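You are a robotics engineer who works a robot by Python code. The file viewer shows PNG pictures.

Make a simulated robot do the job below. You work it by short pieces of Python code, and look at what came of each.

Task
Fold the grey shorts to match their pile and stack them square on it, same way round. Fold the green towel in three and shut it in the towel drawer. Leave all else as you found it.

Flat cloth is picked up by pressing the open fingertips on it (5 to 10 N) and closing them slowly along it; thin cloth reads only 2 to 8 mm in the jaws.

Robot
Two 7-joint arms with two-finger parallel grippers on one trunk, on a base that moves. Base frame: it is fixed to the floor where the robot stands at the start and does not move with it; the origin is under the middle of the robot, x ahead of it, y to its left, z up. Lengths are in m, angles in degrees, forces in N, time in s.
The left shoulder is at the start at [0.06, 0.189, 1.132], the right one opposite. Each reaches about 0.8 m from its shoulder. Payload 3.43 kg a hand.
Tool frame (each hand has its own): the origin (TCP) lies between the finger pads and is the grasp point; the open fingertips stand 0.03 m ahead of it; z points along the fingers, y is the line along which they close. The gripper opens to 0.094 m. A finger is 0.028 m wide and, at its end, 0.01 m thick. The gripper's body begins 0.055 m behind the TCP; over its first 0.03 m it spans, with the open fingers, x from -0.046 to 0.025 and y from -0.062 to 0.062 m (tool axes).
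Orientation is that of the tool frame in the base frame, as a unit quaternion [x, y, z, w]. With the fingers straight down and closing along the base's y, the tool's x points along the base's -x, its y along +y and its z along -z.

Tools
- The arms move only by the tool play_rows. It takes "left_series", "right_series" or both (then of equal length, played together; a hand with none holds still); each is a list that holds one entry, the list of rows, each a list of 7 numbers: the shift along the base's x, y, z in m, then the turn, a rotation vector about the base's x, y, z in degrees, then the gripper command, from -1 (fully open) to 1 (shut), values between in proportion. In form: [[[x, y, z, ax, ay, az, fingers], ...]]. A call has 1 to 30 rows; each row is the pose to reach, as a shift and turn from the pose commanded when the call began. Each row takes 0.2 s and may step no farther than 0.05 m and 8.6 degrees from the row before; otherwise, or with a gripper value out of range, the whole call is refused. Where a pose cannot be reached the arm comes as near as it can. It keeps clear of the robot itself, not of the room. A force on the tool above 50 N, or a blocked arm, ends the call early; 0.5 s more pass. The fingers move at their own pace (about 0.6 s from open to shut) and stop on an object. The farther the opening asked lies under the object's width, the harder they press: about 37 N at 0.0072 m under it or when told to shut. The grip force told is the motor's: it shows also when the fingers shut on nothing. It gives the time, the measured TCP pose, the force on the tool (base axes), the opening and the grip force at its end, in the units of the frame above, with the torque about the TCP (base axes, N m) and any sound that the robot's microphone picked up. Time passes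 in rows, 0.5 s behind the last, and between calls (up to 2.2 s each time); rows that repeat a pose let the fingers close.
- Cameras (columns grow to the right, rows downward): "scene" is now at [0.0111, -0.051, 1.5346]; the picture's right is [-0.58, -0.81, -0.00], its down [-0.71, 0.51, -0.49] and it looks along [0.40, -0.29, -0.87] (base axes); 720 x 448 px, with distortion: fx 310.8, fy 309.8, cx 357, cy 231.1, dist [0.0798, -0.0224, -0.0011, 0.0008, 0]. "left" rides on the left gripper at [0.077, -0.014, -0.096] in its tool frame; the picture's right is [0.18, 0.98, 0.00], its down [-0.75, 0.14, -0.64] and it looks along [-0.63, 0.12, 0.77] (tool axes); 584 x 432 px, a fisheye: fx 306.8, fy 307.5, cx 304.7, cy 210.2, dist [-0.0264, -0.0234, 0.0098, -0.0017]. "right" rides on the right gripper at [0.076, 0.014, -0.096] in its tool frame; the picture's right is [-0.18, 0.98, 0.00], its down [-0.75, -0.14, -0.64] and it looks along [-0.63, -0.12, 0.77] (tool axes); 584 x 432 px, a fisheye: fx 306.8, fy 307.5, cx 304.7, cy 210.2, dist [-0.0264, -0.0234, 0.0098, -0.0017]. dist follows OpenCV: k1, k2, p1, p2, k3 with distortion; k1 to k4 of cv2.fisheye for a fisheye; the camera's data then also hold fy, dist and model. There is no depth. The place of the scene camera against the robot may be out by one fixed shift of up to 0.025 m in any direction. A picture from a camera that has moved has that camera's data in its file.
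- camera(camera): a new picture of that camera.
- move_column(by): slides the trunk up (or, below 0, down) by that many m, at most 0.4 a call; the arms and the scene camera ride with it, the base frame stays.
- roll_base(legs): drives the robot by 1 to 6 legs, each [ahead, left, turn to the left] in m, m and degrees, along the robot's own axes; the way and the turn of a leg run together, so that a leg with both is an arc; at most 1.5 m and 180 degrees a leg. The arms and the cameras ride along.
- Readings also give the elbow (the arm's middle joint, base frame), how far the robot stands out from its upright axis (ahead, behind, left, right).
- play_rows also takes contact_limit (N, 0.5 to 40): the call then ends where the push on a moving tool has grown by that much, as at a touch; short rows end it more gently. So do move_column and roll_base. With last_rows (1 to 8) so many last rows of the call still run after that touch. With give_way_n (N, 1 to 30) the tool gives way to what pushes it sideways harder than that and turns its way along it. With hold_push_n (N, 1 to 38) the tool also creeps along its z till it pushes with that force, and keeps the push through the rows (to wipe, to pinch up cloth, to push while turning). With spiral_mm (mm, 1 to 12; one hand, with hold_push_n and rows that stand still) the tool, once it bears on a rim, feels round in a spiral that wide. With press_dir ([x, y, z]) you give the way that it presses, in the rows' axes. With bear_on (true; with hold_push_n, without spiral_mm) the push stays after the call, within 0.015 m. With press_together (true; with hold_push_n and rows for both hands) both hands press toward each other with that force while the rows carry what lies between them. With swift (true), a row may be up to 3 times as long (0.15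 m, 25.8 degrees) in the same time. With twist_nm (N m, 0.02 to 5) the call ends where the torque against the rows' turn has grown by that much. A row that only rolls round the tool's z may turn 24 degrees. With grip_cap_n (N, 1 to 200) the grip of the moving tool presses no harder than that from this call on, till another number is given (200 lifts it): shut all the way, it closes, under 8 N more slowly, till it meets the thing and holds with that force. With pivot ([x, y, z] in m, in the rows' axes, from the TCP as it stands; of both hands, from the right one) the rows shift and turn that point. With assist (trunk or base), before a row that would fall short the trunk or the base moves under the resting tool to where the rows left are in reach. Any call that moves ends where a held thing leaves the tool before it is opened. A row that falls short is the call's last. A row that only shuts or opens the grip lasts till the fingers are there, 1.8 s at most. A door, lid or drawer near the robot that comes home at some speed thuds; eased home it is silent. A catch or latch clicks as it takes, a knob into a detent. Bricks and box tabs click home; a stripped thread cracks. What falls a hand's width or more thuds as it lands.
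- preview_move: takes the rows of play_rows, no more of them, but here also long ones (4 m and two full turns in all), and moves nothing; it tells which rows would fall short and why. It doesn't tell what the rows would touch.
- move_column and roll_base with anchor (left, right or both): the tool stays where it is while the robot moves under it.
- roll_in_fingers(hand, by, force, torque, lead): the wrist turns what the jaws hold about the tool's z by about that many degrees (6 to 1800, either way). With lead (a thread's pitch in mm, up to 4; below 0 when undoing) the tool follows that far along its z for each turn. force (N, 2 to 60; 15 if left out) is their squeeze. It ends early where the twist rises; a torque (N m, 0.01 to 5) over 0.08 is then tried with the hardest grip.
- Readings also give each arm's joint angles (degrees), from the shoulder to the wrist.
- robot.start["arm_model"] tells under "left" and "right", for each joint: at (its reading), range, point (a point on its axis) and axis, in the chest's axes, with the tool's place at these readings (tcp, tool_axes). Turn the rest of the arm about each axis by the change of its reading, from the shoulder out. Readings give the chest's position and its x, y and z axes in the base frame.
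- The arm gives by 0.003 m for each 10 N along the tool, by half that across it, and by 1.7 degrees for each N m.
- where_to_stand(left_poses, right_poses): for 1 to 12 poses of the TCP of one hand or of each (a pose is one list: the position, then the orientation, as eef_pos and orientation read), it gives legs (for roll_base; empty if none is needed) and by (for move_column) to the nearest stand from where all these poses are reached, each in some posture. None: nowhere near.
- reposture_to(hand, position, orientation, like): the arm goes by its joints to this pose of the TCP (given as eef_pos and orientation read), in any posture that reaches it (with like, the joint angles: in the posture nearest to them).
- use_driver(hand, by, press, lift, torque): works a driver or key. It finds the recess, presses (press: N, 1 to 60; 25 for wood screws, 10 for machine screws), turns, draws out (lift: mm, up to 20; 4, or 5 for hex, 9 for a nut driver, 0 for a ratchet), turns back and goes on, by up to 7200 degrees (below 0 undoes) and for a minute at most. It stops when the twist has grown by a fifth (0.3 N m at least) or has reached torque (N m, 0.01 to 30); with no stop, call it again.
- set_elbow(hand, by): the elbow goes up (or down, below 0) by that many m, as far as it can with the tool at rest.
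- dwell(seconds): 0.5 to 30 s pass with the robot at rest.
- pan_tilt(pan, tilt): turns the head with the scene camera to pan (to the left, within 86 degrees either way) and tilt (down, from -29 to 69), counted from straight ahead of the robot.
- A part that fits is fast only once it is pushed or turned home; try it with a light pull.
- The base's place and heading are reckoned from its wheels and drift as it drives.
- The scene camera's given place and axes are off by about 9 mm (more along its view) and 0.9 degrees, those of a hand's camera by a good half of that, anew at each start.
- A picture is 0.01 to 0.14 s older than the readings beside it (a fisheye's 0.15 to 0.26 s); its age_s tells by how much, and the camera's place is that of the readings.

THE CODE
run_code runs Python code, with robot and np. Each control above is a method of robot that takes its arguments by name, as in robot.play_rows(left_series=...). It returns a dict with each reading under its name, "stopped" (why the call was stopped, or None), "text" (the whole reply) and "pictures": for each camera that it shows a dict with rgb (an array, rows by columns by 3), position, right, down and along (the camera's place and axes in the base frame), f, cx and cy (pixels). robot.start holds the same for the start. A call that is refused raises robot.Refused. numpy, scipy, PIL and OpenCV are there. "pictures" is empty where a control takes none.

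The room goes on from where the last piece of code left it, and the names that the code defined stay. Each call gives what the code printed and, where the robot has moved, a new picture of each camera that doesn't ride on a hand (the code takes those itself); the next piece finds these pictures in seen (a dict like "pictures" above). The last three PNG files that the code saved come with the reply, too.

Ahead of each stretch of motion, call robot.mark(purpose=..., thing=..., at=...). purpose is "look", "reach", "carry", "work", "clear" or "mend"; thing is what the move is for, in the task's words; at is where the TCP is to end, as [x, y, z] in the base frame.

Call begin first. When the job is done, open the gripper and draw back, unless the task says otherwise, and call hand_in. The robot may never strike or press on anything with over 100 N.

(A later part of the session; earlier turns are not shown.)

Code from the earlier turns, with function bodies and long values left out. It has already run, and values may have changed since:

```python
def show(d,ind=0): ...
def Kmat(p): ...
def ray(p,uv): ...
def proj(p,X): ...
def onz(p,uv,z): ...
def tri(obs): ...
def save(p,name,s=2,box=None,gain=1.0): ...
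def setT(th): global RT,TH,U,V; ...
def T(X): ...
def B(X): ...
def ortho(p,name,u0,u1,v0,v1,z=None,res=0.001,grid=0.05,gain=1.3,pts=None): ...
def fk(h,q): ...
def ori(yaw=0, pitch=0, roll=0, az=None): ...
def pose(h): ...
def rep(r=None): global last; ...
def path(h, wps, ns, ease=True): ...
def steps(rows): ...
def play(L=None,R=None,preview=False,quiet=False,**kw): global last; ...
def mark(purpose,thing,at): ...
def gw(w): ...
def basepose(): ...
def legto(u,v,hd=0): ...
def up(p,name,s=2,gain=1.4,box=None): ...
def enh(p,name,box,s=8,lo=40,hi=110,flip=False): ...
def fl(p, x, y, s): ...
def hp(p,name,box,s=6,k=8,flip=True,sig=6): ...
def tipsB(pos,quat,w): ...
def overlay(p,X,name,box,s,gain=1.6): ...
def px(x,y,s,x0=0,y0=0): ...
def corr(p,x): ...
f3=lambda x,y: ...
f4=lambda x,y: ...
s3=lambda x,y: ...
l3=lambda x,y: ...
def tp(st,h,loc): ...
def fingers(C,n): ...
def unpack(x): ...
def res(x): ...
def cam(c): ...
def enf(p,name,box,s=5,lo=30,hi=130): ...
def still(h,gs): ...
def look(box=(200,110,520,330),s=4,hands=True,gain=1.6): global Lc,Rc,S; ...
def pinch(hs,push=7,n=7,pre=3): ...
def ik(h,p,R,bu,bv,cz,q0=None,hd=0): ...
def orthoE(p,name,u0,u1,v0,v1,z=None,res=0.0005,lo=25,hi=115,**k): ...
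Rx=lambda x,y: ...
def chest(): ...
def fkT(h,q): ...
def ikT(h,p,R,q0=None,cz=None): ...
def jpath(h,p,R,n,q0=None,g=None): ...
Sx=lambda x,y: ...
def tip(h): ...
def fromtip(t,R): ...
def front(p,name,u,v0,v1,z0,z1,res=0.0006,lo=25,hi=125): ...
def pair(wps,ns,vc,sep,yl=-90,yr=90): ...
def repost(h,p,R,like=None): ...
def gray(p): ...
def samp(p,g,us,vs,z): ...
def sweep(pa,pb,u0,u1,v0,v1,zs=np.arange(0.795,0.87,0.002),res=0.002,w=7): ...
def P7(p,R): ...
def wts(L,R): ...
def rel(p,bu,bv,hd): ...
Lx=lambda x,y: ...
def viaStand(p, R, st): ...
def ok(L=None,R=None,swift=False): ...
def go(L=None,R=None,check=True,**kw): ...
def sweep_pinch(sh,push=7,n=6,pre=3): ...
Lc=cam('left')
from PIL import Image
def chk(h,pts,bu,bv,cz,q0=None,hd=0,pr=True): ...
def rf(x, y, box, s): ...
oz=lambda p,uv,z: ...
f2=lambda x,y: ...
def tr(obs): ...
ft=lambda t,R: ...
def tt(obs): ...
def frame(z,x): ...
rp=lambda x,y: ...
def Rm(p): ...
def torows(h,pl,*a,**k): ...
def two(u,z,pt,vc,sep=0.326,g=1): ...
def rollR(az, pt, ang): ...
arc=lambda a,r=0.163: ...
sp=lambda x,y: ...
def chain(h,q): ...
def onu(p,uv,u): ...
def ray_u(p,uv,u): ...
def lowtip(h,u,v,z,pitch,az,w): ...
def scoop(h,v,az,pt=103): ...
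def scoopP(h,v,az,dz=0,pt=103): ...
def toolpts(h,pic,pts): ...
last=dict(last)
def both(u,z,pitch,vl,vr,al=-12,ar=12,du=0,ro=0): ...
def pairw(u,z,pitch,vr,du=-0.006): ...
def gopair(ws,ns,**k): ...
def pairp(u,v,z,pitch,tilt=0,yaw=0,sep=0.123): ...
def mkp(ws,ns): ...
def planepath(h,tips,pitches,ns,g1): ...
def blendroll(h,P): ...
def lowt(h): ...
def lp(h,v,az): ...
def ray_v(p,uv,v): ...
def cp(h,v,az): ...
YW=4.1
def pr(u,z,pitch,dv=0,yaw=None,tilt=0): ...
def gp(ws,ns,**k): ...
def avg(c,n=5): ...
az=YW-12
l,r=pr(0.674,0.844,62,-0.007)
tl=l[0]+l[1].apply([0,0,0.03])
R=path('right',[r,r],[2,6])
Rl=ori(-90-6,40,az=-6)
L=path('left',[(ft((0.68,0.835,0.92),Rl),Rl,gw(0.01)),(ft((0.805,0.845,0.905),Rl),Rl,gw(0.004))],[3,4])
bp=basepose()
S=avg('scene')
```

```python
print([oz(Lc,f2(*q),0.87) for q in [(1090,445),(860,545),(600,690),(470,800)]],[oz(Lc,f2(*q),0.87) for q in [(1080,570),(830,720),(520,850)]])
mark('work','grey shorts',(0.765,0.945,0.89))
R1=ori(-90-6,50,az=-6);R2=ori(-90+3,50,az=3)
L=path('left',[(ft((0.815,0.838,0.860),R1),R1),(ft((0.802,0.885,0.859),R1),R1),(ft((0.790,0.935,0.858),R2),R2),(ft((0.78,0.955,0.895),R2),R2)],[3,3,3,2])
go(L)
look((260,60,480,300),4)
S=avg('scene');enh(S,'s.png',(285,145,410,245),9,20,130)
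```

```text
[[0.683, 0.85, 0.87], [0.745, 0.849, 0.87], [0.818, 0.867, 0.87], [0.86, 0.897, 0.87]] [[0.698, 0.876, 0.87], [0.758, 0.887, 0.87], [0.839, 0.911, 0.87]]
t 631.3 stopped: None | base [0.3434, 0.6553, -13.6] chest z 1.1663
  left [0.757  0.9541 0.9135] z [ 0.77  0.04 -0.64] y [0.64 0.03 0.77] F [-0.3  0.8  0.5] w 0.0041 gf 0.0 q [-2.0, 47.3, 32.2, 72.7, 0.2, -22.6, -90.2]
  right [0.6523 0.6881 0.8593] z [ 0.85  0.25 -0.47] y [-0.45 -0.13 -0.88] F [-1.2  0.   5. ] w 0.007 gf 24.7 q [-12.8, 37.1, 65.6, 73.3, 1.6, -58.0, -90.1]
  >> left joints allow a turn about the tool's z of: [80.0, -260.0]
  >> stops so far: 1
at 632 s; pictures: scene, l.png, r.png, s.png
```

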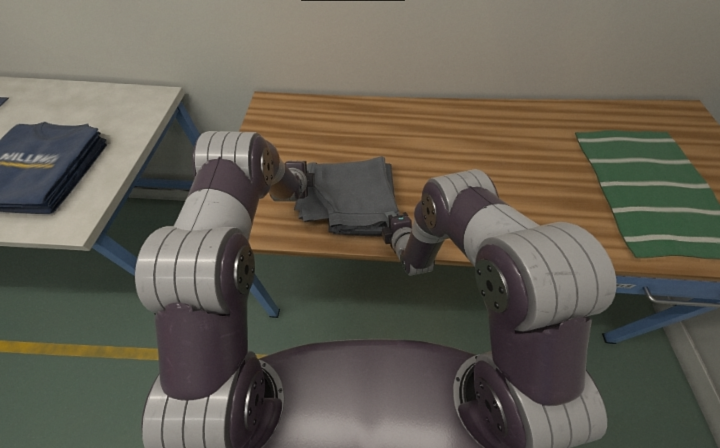

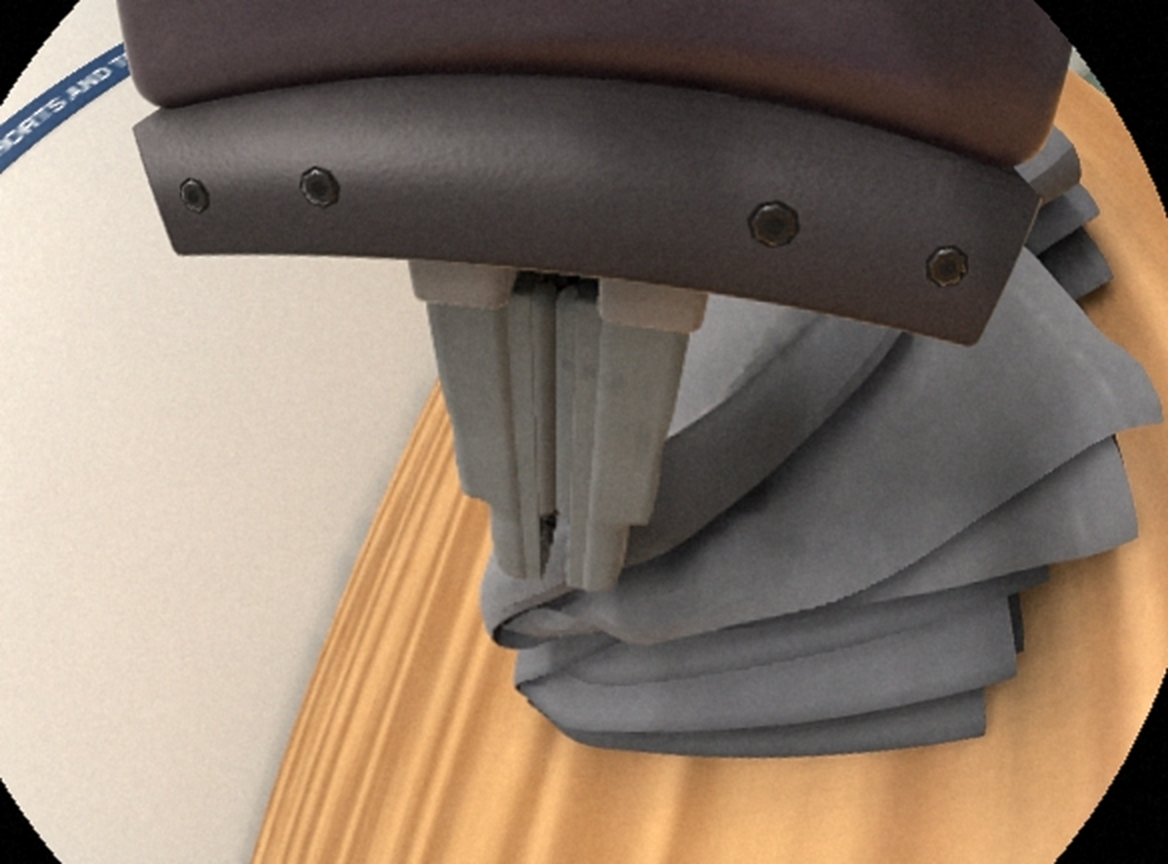

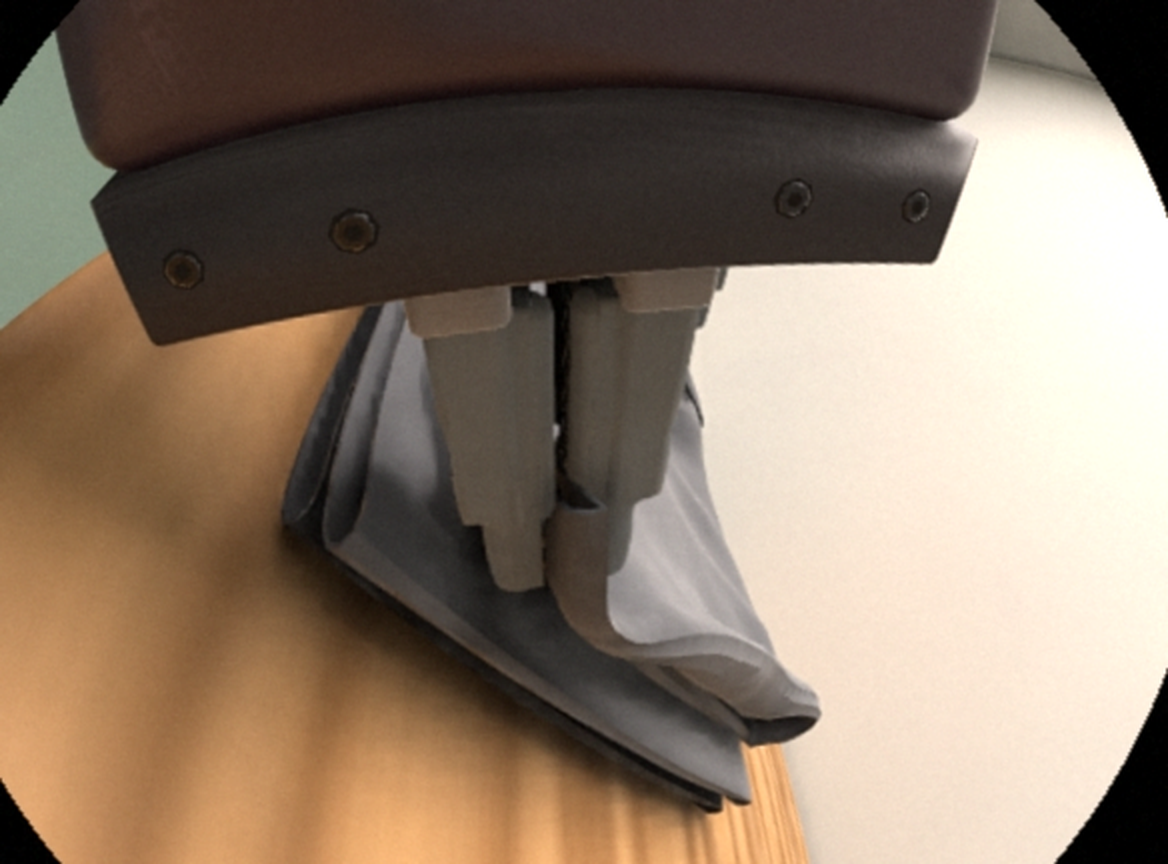

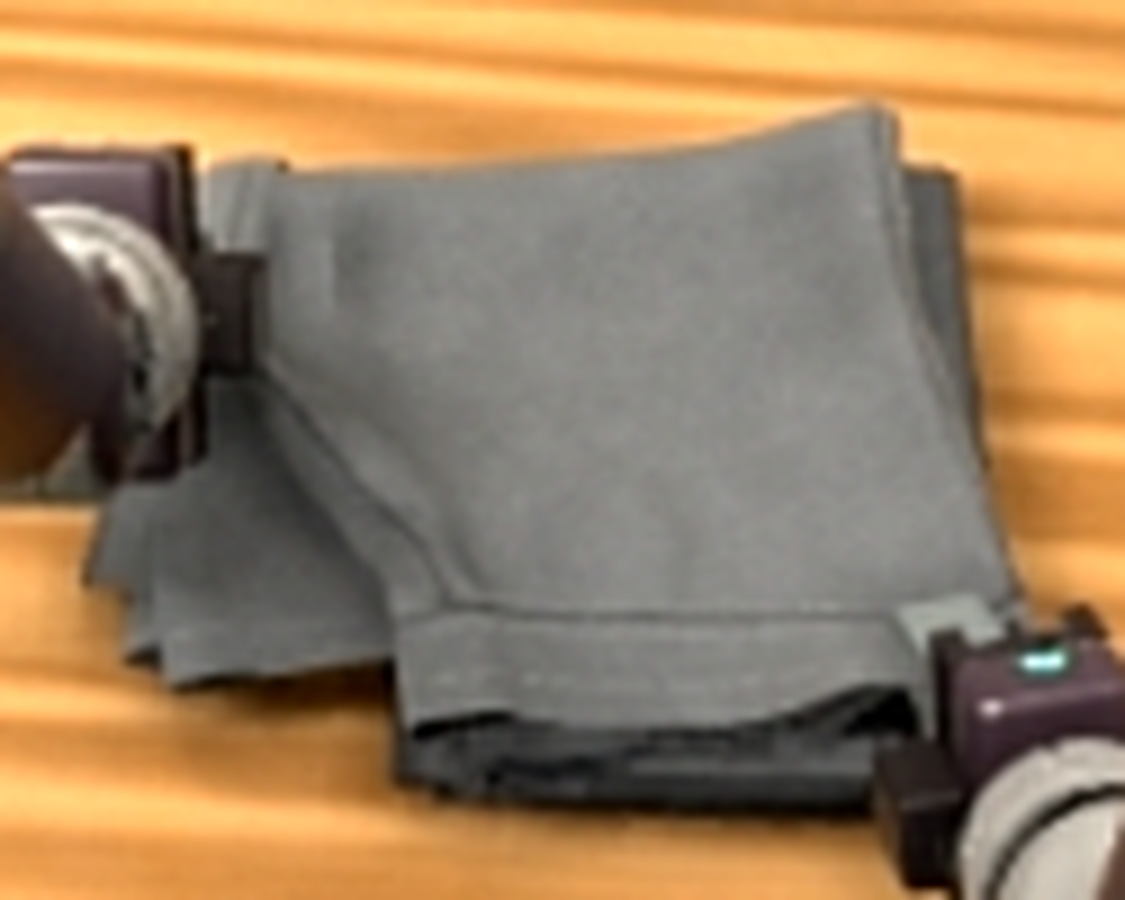

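```python
mark('clear','grey shorts',(0.56,0.64,0.93))
az=YW+12
p,Rr=pose('right');tr=p+Rr.apply([0,0,0.03]);print(tr)
R=path('right',[lowtip('right',tr[0],tr[1],0.8435,62,az,0.024),lowtip('right',tr[0]-0.03,tr[1]-0.004,0.8435,58,az,0.028),lowtip('right',tr[0]-0.068,tr[1]-0.01,0.848,54,az,0.03),lowtip('right',0.585,0.62,0.90,48,10,0.04)],[2,2,2,4])
R2=ori(-90+6,48,az=6)
L=path('left',[(ft((0.72,1.0,0.93),R2),R2,gw(0.02)),(ft((0.57,1.01,0.92),R2),R2,gw(0.04))],[4,6])
go(L,R)
look((260,60,480,300),4)
S=avg('scene');enh(S,'a.png',(285,145,410,245),9,20,130)
orthoE(S,'s.png',0.55,1.0,0.6,1.05,z=0.84,res=0.0005,lo=20,hi=140)
up(Lc,'l.png',2,1.5)
```

```text
[0.6777 0.6955 0.8451]
t 634.6 stopped: None | base [0.3434, 0.6553, -13.6] chest z 1.1663
  left [0.5479 1.0079 0.9404] z [ 0.74  0.08 -0.67] y [0.66 0.07 0.75] F [-0.7  0.4  0.9] w 0.0399 gf 0.2 q [11.6, 13.3, 55.4, 109.3, -11.0, -46.4, -89.2]
  right [0.5767 0.6186 0.9338] z [ 0.73  0.13 -0.67] y [-0.66 -0.12 -0.74] F [0.8 0.3 0.3] w 0.0408 gf 0.1 q [-6.0, 7.9, 64.0, 104.5, 1.0, -44.1, -90.2]
  >> left joints allow a turn about the tool's z of: [80.0, -260.0]
  >> right joints allow a turn about the tool's z of: [260.0, -80.0]
  >> stops so far: 1
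at 635 s; pictures: scene, a.png, s.png, l.png
```

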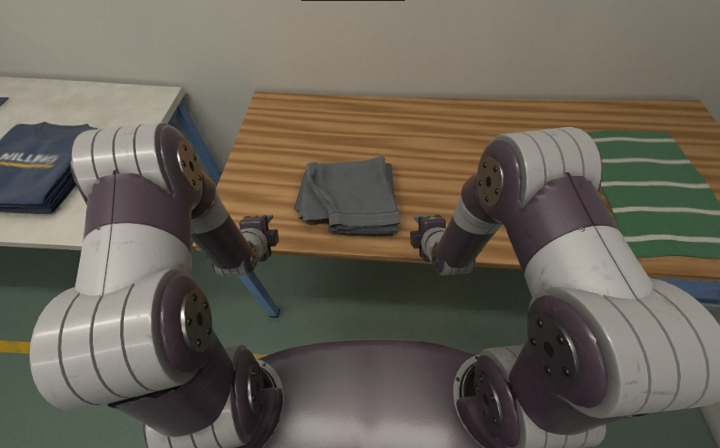

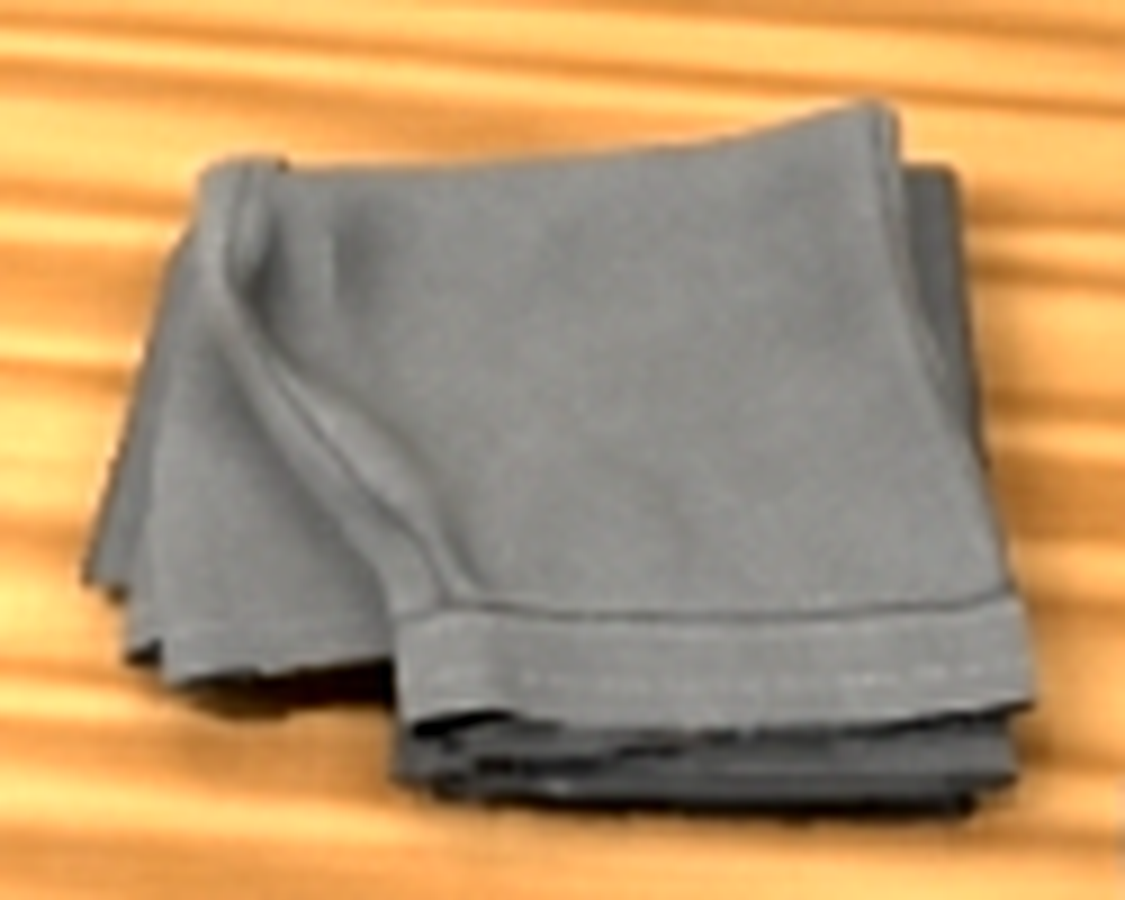

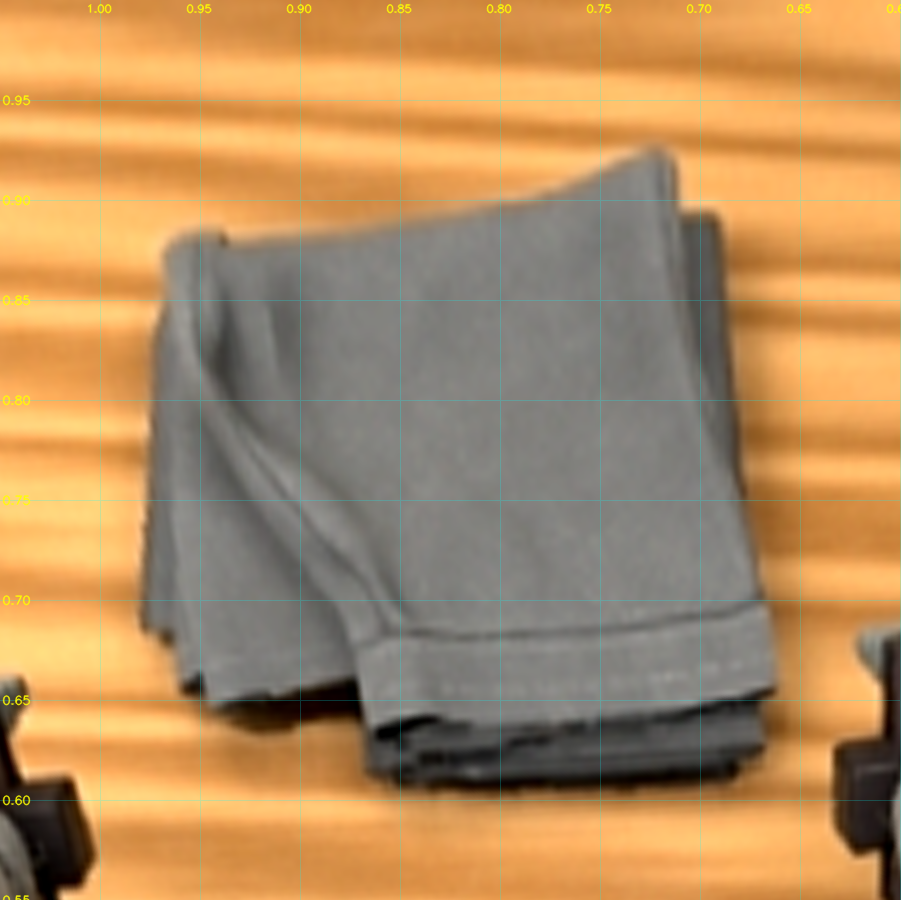

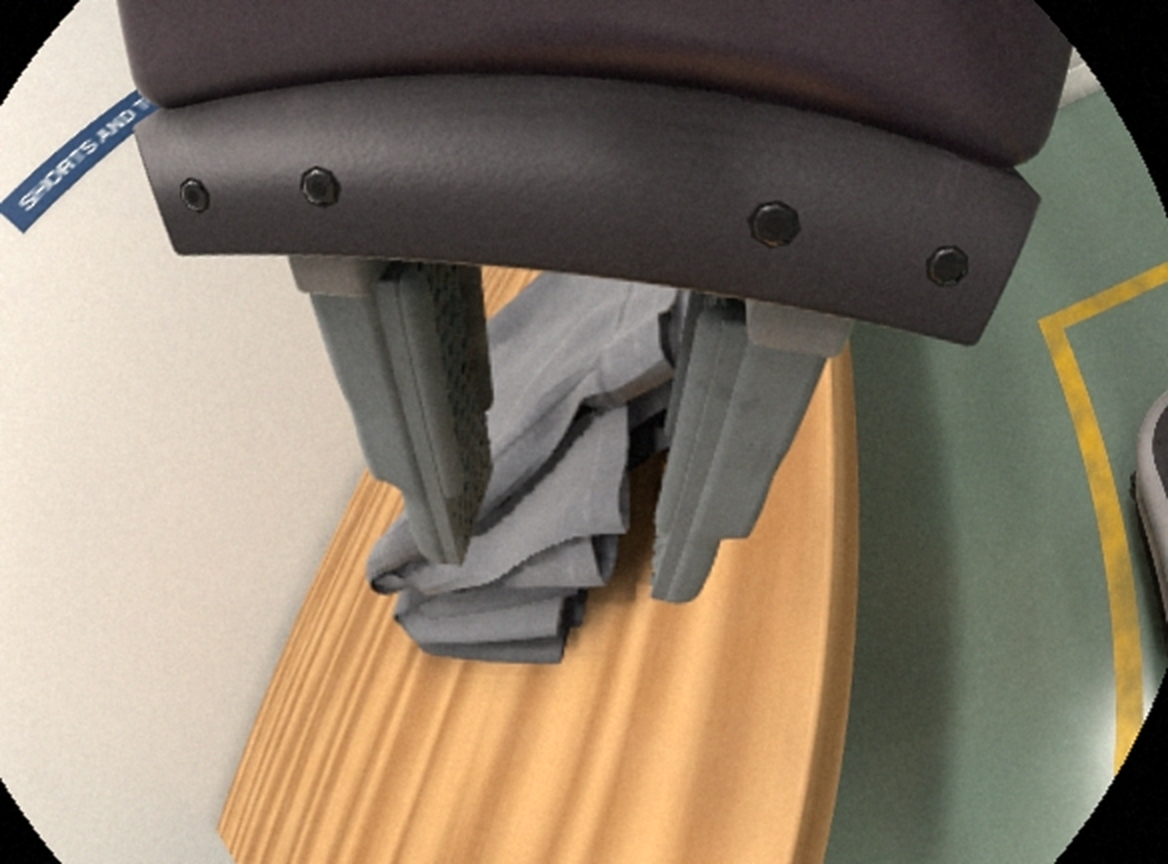

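```python
Rc=avg('right');Lc=avg('left')
up(Rc,'r.png',2,1.5)
a=Rc['rgb'][::-1,::-1][150:380,200:460].astype(float)
Image.fromarray(np.clip((a-10)/150*255,0,255).astype(np.uint8)).resize((260*4,230*4),Image.BICUBIC).save('a.png')
```

```text
at 635 s; pictures: r.png, a.png
```

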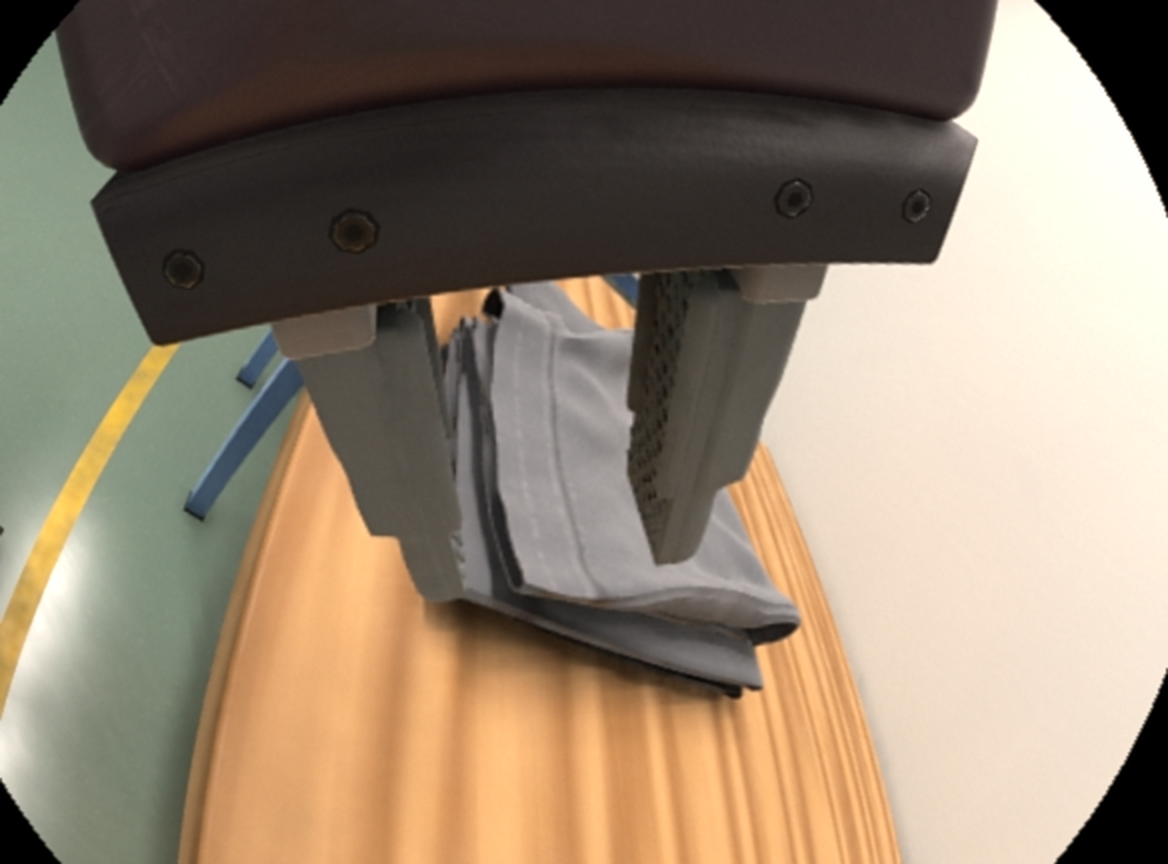

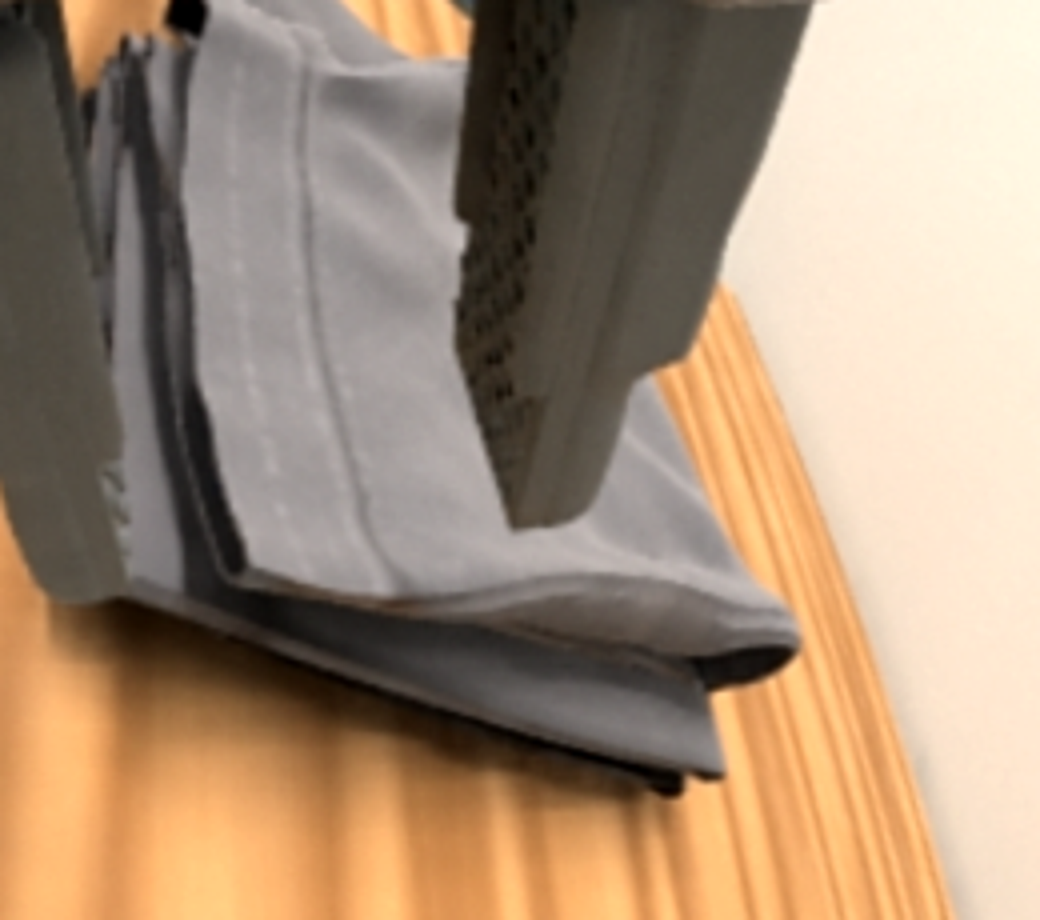

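```python
sa=lambda x,y:(285+x/9,145+y/9)
for nm,a,c,b in [('fold R ours',sa(885,106),Rc,(798,617)),('fold R pile',sa(956,171),Rc,(761,686)),('waist R ours',sa(1033,703),Rc,(524,586)),('waist L top',sa(470,712),Rc,(501,291)),('fold L ours',sa(203,178),Lc,(372,580)),('hem L upper',sa(168,682),Lc,(624,532)),('hem L lower',sa(124,658),Lc,(603,585)),('pile hem low',sa(84,580),Lc,(562,650))]:
    print(nm,tt([(S,a),(c,f2(*b))]))
```

```text
fold R ours (array([0.88 , 0.717, 0.88 ]), [0.0001, 0.0001])
fold R pile (array([0.894, 0.688, 0.835]), [0.0004, 0.0004])
waist R ours (array([0.649, 0.662, 0.851]), [0.0018, 0.0018])
waist L top (array([0.626, 0.84 , 0.862]), [0.0009, 0.0009])
fold L ours (array([0.844, 0.958, 0.869]), [0.0016, 0.0016])
hem L upper (array([0.65 , 0.944, 0.834]), [0.0005, 0.0005])
hem L lower (array([0.666, 0.964, 0.825]), [0.0012, 0.0012])
pile hem low (array([0.708, 0.987, 0.807]), [0.0003, 0.0003])
at 635 s; pictures: none, as the robot has not moved
```

```python
mark('work','grey shorts',(0.83,0.83,0.88))
L=planepath('left',[(0.76,0.955,0.93),(0.822,0.937,0.90),(0.834,0.935,0.857)],[46,45,45],[5,3,3],gw(0.004))
R=planepath('right',[(0.78,0.705,0.935),(0.858,0.742,0.905),(0.868,0.722,0.860)],[46,45,45],[5,3,3],gw(0.004))
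L=blendroll('left',L);R=blendroll('right',R)
bp=basepose();chk('left',[x[:2] for x in L],*bp[0],1.166,hd=bp[1]);chk('right',[x[:2] for x in R],*bp[0],1.166,hd=bp[1])
go(L,R)
look((260,60,480,300),4)
```

```text
left ([2, 19, 49, 102, 8, -38, -96], 0.0002)
    left ([0, 23, 45, 95, 5, -31, -96], 0.0001)
    left ([-1, 29, 41, 88, 4, -25, -95], 0.0001)
    left ([-2, 34, 38, 81, 4, -19, -95], 0.0)
    left ([-2, 39, 34, 75, 4, -14, -95], 0.0)
    left ([-3, 45, 30, 69, 4, -10, -95], 0.0001)
    left ([-4, 51, 27, 63, 5, -6, -96], 0.0001)
    left ([-4, 56, 24, 59, 7, -4, -98], 0.0002)
    left ([-4, 60, 23, 56, 7, -4, -98], 0.0)
    left ([-4, 63, 22, 54, 8, -3, -98], 0.0)
    left ([-4, 66, 22, 51, 7, -4, -97], 0.0001)
    right ([-7, 12, 58, 97, 0, -34, -89], 0.0001)
    right ([-8, 18, 54, 90, 0, -28, -89], 0.0001)
    right ([-8, 23, 49, 83, -1, -22, -89], 0.0001)
    right ([-9, 30, 45, 76, -1, -16, -89], 0.0001)
    right ([-10, 36, 40, 68, -1, -11, -88], 0.0001)
    right ([-10, 44, 35, 60, -2, -5, -87], 0.0001)
    right ([-11, 53, 33, 47, 5, 2, -95], 0.0016)
    right ([-11, 60, 28, 41, 2, 5, -92], 0.0003)
    right ([-11, 64, 26, 39, 2, 6, -91], 0.0)
    right ([-10, 67, 25, 37, 2, 6, -91], 0.0)
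    right ([-9, 70, 25, 36, 2, 5, -92], 0.0)
NOT OK [(np.float64(0.0504), np.float64(5.24)), (np.float64(0.0469), np.float64(1.59))] every row is in reach
Traceback (most recent call last):
  File "code268", line 6, in <module>
    go(L,R)
    ~~^^^^^
  File "code75", line 11, in go
    if check and not ok(L,R,kw.get('swift',False)): raise RuntimeError('preview failed')
                                                    ^^^^^^^^^^^^^^^^^^^^^^^^^^^^^^^^^^^^
RuntimeError: preview failed
at 635 s; pictures: scene
```

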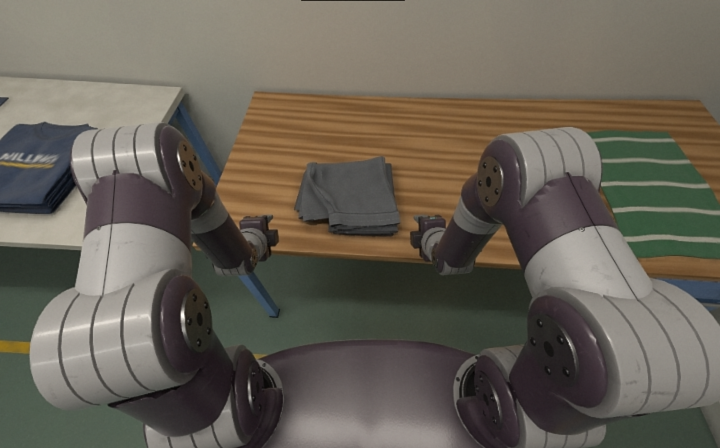

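```python
L=planepath('left',[(0.76,0.955,0.93),(0.822,0.937,0.90),(0.834,0.935,0.857)],[46,45,45],[6,3,3],gw(0.004))
R=planepath('right',[(0.78,0.705,0.935),(0.858,0.742,0.905),(0.868,0.722,0.860)],[46,45,45],[6,3,3],gw(0.004))
L=blendroll('left',L);R=blendroll('right',R)
go(L,R)
look((260,60,480,300),4)
```

```text
t 637.5 stopped: None | base [0.3434, 0.6553, -13.6] chest z 1.1661
  left [0.8128 0.9336 0.8801] z [ 0.71  0.02 -0.71] y [0.71 0.01 0.71] F [-0.9  0.   5.4] w 0.0036 gf 0.1 q [-4.2, 63.4, 23.7, 52.7, 5.4, -4.9, -95.2]
  right [0.8471 0.7167 0.8814] z [ 0.69  0.18 -0.7 ] y [-0.68 -0.17 -0.71] F [0.2 0.7 0.3] w 0.0037 gf 0.1 q [-9.7, 69.2, 20.0, 45.0, -0.5, 0.3, -89.3]
  >> left joints allow a turn about the tool's z of: [80.0, -360.0]
  >> right joints allow a turn about the tool's z of: [360.0, -240.0]
  >> stops so far: 1
at 638 s; pictures: scene, s.png, l.png, r.png
```

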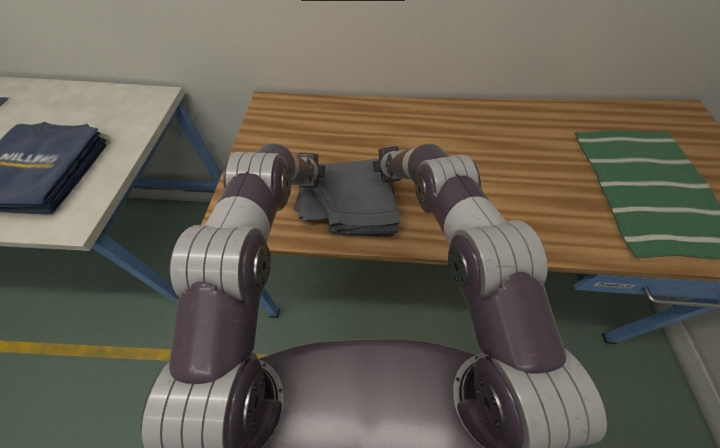

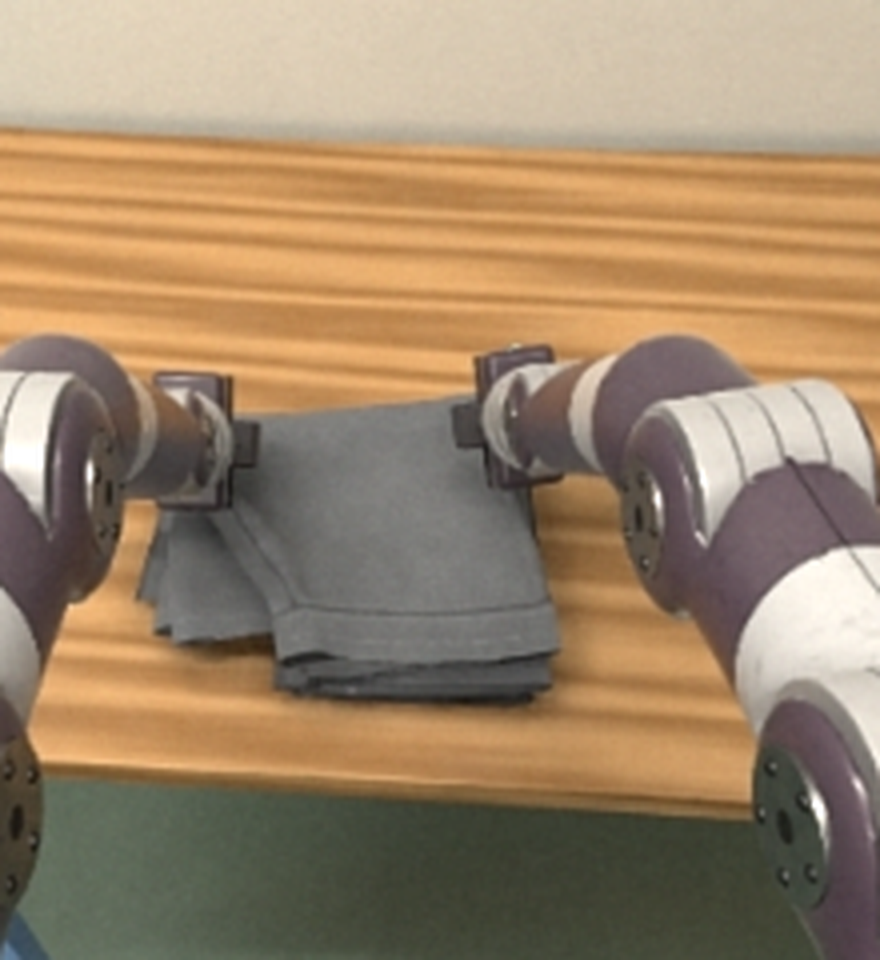

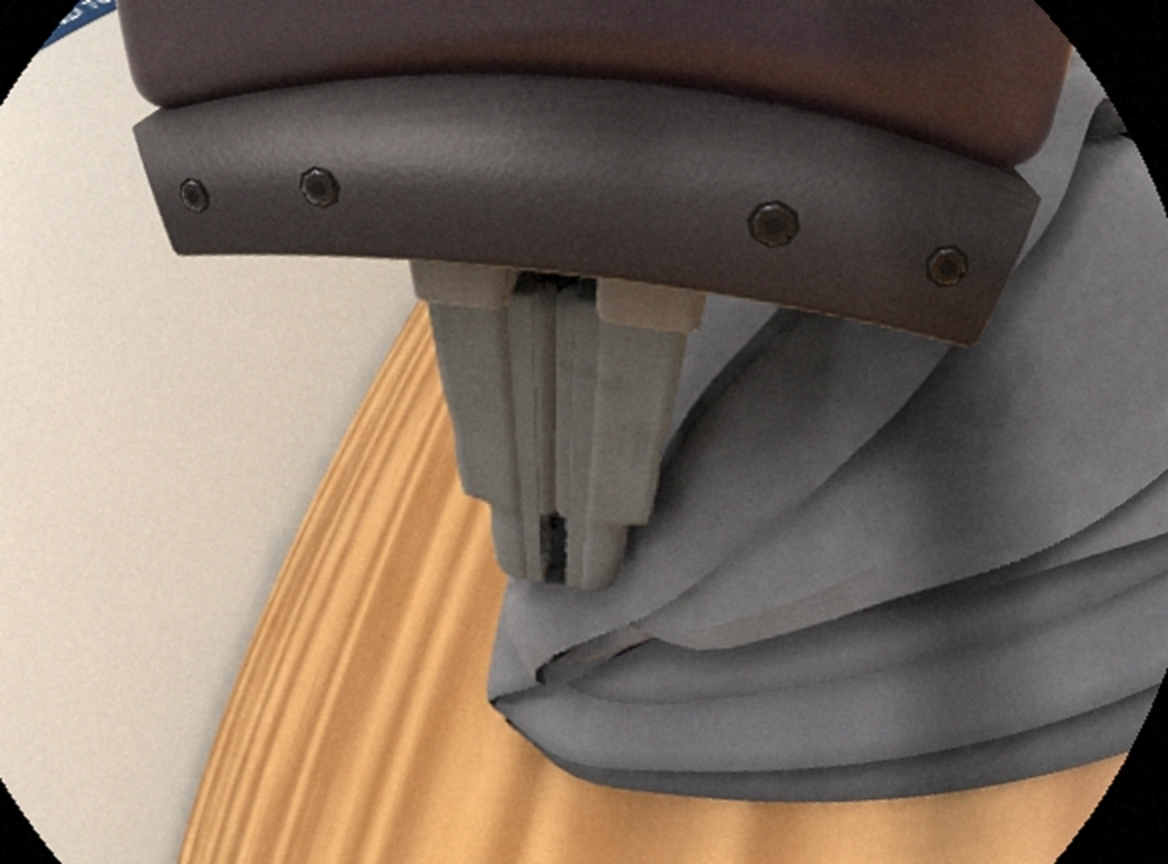

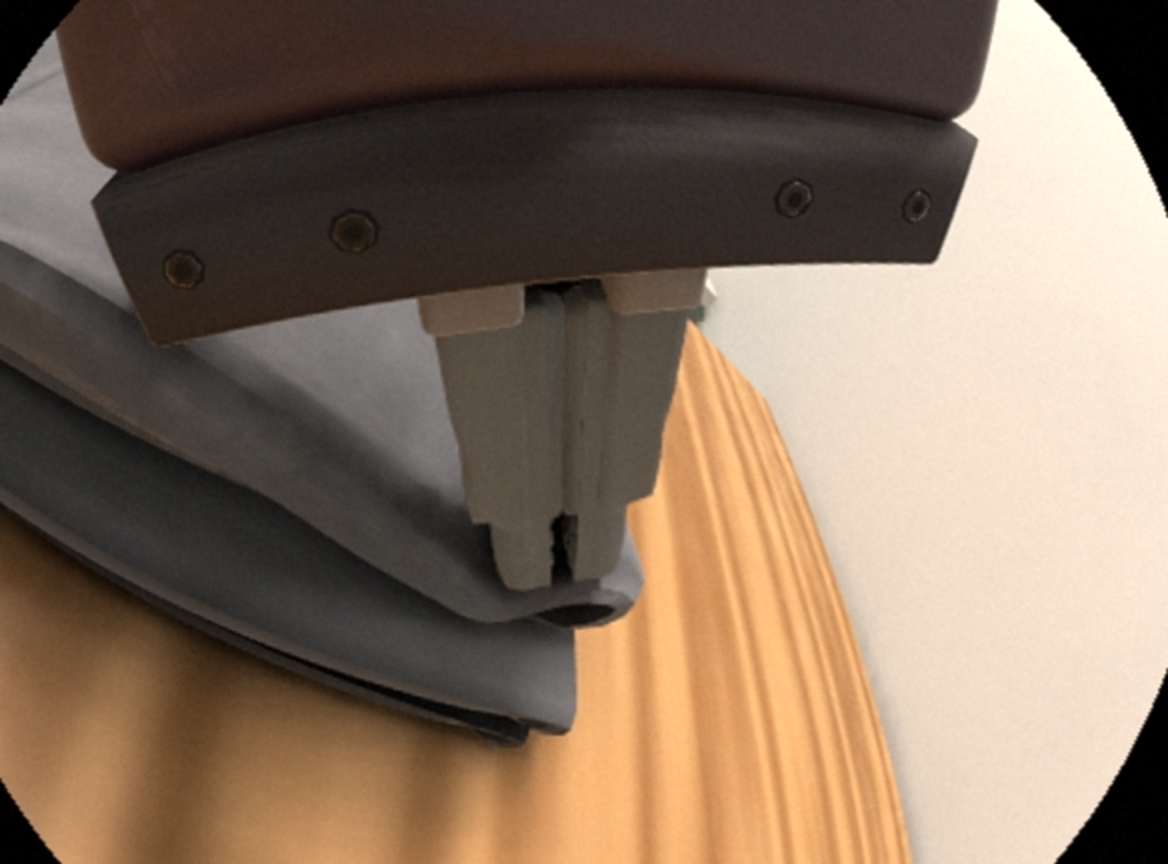

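```python
print([l for l in last['text'].split('\n') if l.startswith('stands')])
R=planepath('right',[(0.874,0.716,0.853),(0.876,0.704,0.8535),(0.872,0.702,0.89)],[45,45,44],[2,2,2],gw(0.004))
L=planepath('left',[(0.834,0.935,0.858),(0.83,0.937,0.90)],[45,44],[3,3],gw(0.004))
go(blendroll('left',L),blendroll('right',R))
mark('clear','grey shorts',(0.52,0.77,0.96))
L=planepath('left',[(0.76,0.95,0.94),(0.49,1.0,0.93)],[33,0],[3,9],gw(0.04))
R=planepath('right',[(0.78,0.68,0.94),(0.53,0.53,0.93)],[33,0],[3,9],gw(0.04))
L=blendroll('left',L);R=blendroll('right',R)
bp=basepose();chk('left',[x[:2] for x in L],*bp[0],1.166,hd=bp[1]);chk('right',[x[:2] for x in R],*bp[0],1.166,hd=bp[1])
go(L,R)
look((260,60,480,300),4)
S=avg('scene');enh(S,'a.png',(285,145,410,245),9,20,130)
orthoE(S,'s.png',0.55,1.0,0.6,1.05,z=0.845,res=0.0005,lo=20,hi=140)
up(Rc,'r.png',2,1.5)
```

```text
['stands out: [0.75, 0.26, 0.26, 0.26]']
t 639.2 stopped: None | base [0.3434, 0.6553, -13.6] chest z 1.166
  left [0.8083 0.9362 0.9195] z [ 0.69  0.02 -0.72] y [0.72 0.02 0.69] F [-0.5  0.8  0.5] w 0.0041 gf 0.1 q [-3.9, 57.0, 22.5, 58.9, 8.2, -2.5, -97.7]
  right [0.8517 0.6968 0.9114] z [ 0.68  0.15 -0.72] y [-0.7  -0.16 -0.69] F [ 0.6  0.1 -0.3] w 0.0037 gf 0.1 q [-8.0, 64.4, 20.2, 47.2, -4.2, 4.2, -85.9]
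  >> left joints allow a turn about the tool's z of: [240.0, -360.0]
  >> right joints allow a turn about the tool's z of: [260.0, -120.0]
  >> stops so far: 1
    left ([-4, 51, 27, 58, -5, 4, -84], 0.0017)
    left ([-3, 45, 28, 63, -2, 7, -87], 0.0002)
    left ([-3, 41, 29, 68, -1, 10, -88], 0.0)
    left ([-2, 37, 30, 71, -1, 12, -89], 0.0)
    left ([-1, 34, 30, 75, -1, 15, -89], 0.0)
    left ([-1, 31, 31, 79, 0, 17, -90], 0.0)
    left ([0, 28, 32, 83, 0, 19, -90], 0.0)
    left ([1, 25, 33, 86, 0, 21, -90], 0.0)
    left ([2, 22, 34, 90, 0, 23, -90], 0.0)
    left ([4, 20, 35, 94, 0, 24, -90], 0.0)
    left ([6, 17, 36, 98, 0, 26, -90], 0.0)
    left ([8, 15, 37, 101, 0, 27, -90], 0.0)
    right ([-8, 56, 22, 54, 1, 8, -91], 0.0003)
    right ([-8, 48, 25, 62, 0, 9, -91], 0.0)
    right ([-8, 42, 27, 69, 0, 10, -90], 0.0)
    right ([-7, 37, 29, 74, 0, 11, -90], 0.0)
    right ([-7, 33, 30, 78, 0, 13, -90], 0.0)
    right ([-6, 30, 31, 83, 0, 15, -90], 0.0)
    right ([-5, 26, 32, 87, 0, 17, -90], 0.0)
    right ([-3, 23, 33, 91, 0, 19, -90], 0.0)
    right ([-1, 21, 33, 94, 0, 20, -90], 0.0)
    right ([1, 19, 34, 98, 0, 22, -90], 0.0)
    right ([4, 17, 35, 101, 0, 24, -90], 0.0)
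    right ([8, 16, 35, 103, 0, 26, -90], 0.0)
t 642.6 stopped: None | base [0.3434, 0.6553, -13.6] chest z 1.1665
  left [0.49   1.0004 0.9605] z [-0.  0. -1.] y [ 0.98  0.22 -0.  ] F [-0.3  0.4  0.3] w 0.0399 gf 0.0 q [8.3, 18.4, 29.6, 107.5, -0.1, 24.7, -90.5]
  right [0.5301 0.5307 0.9604] z [ 0.01  0.   -1.  ] y [-1.    0.06 -0.01] F [-0.1 -0.  -0.1] w 0.0405 gf 0.1 q [7.8, 14.5, 35.9, 103.9, 0.3, 25.3, -89.8]
  >> left joints allow a turn about the tool's z of: [80.0, -260.0]
  >> right joints allow a turn about the tool's z of: [260.0, -80.0]
  >> stops so far: 1
at 643 s; pictures: scene, a.png, s.png, r.png
```

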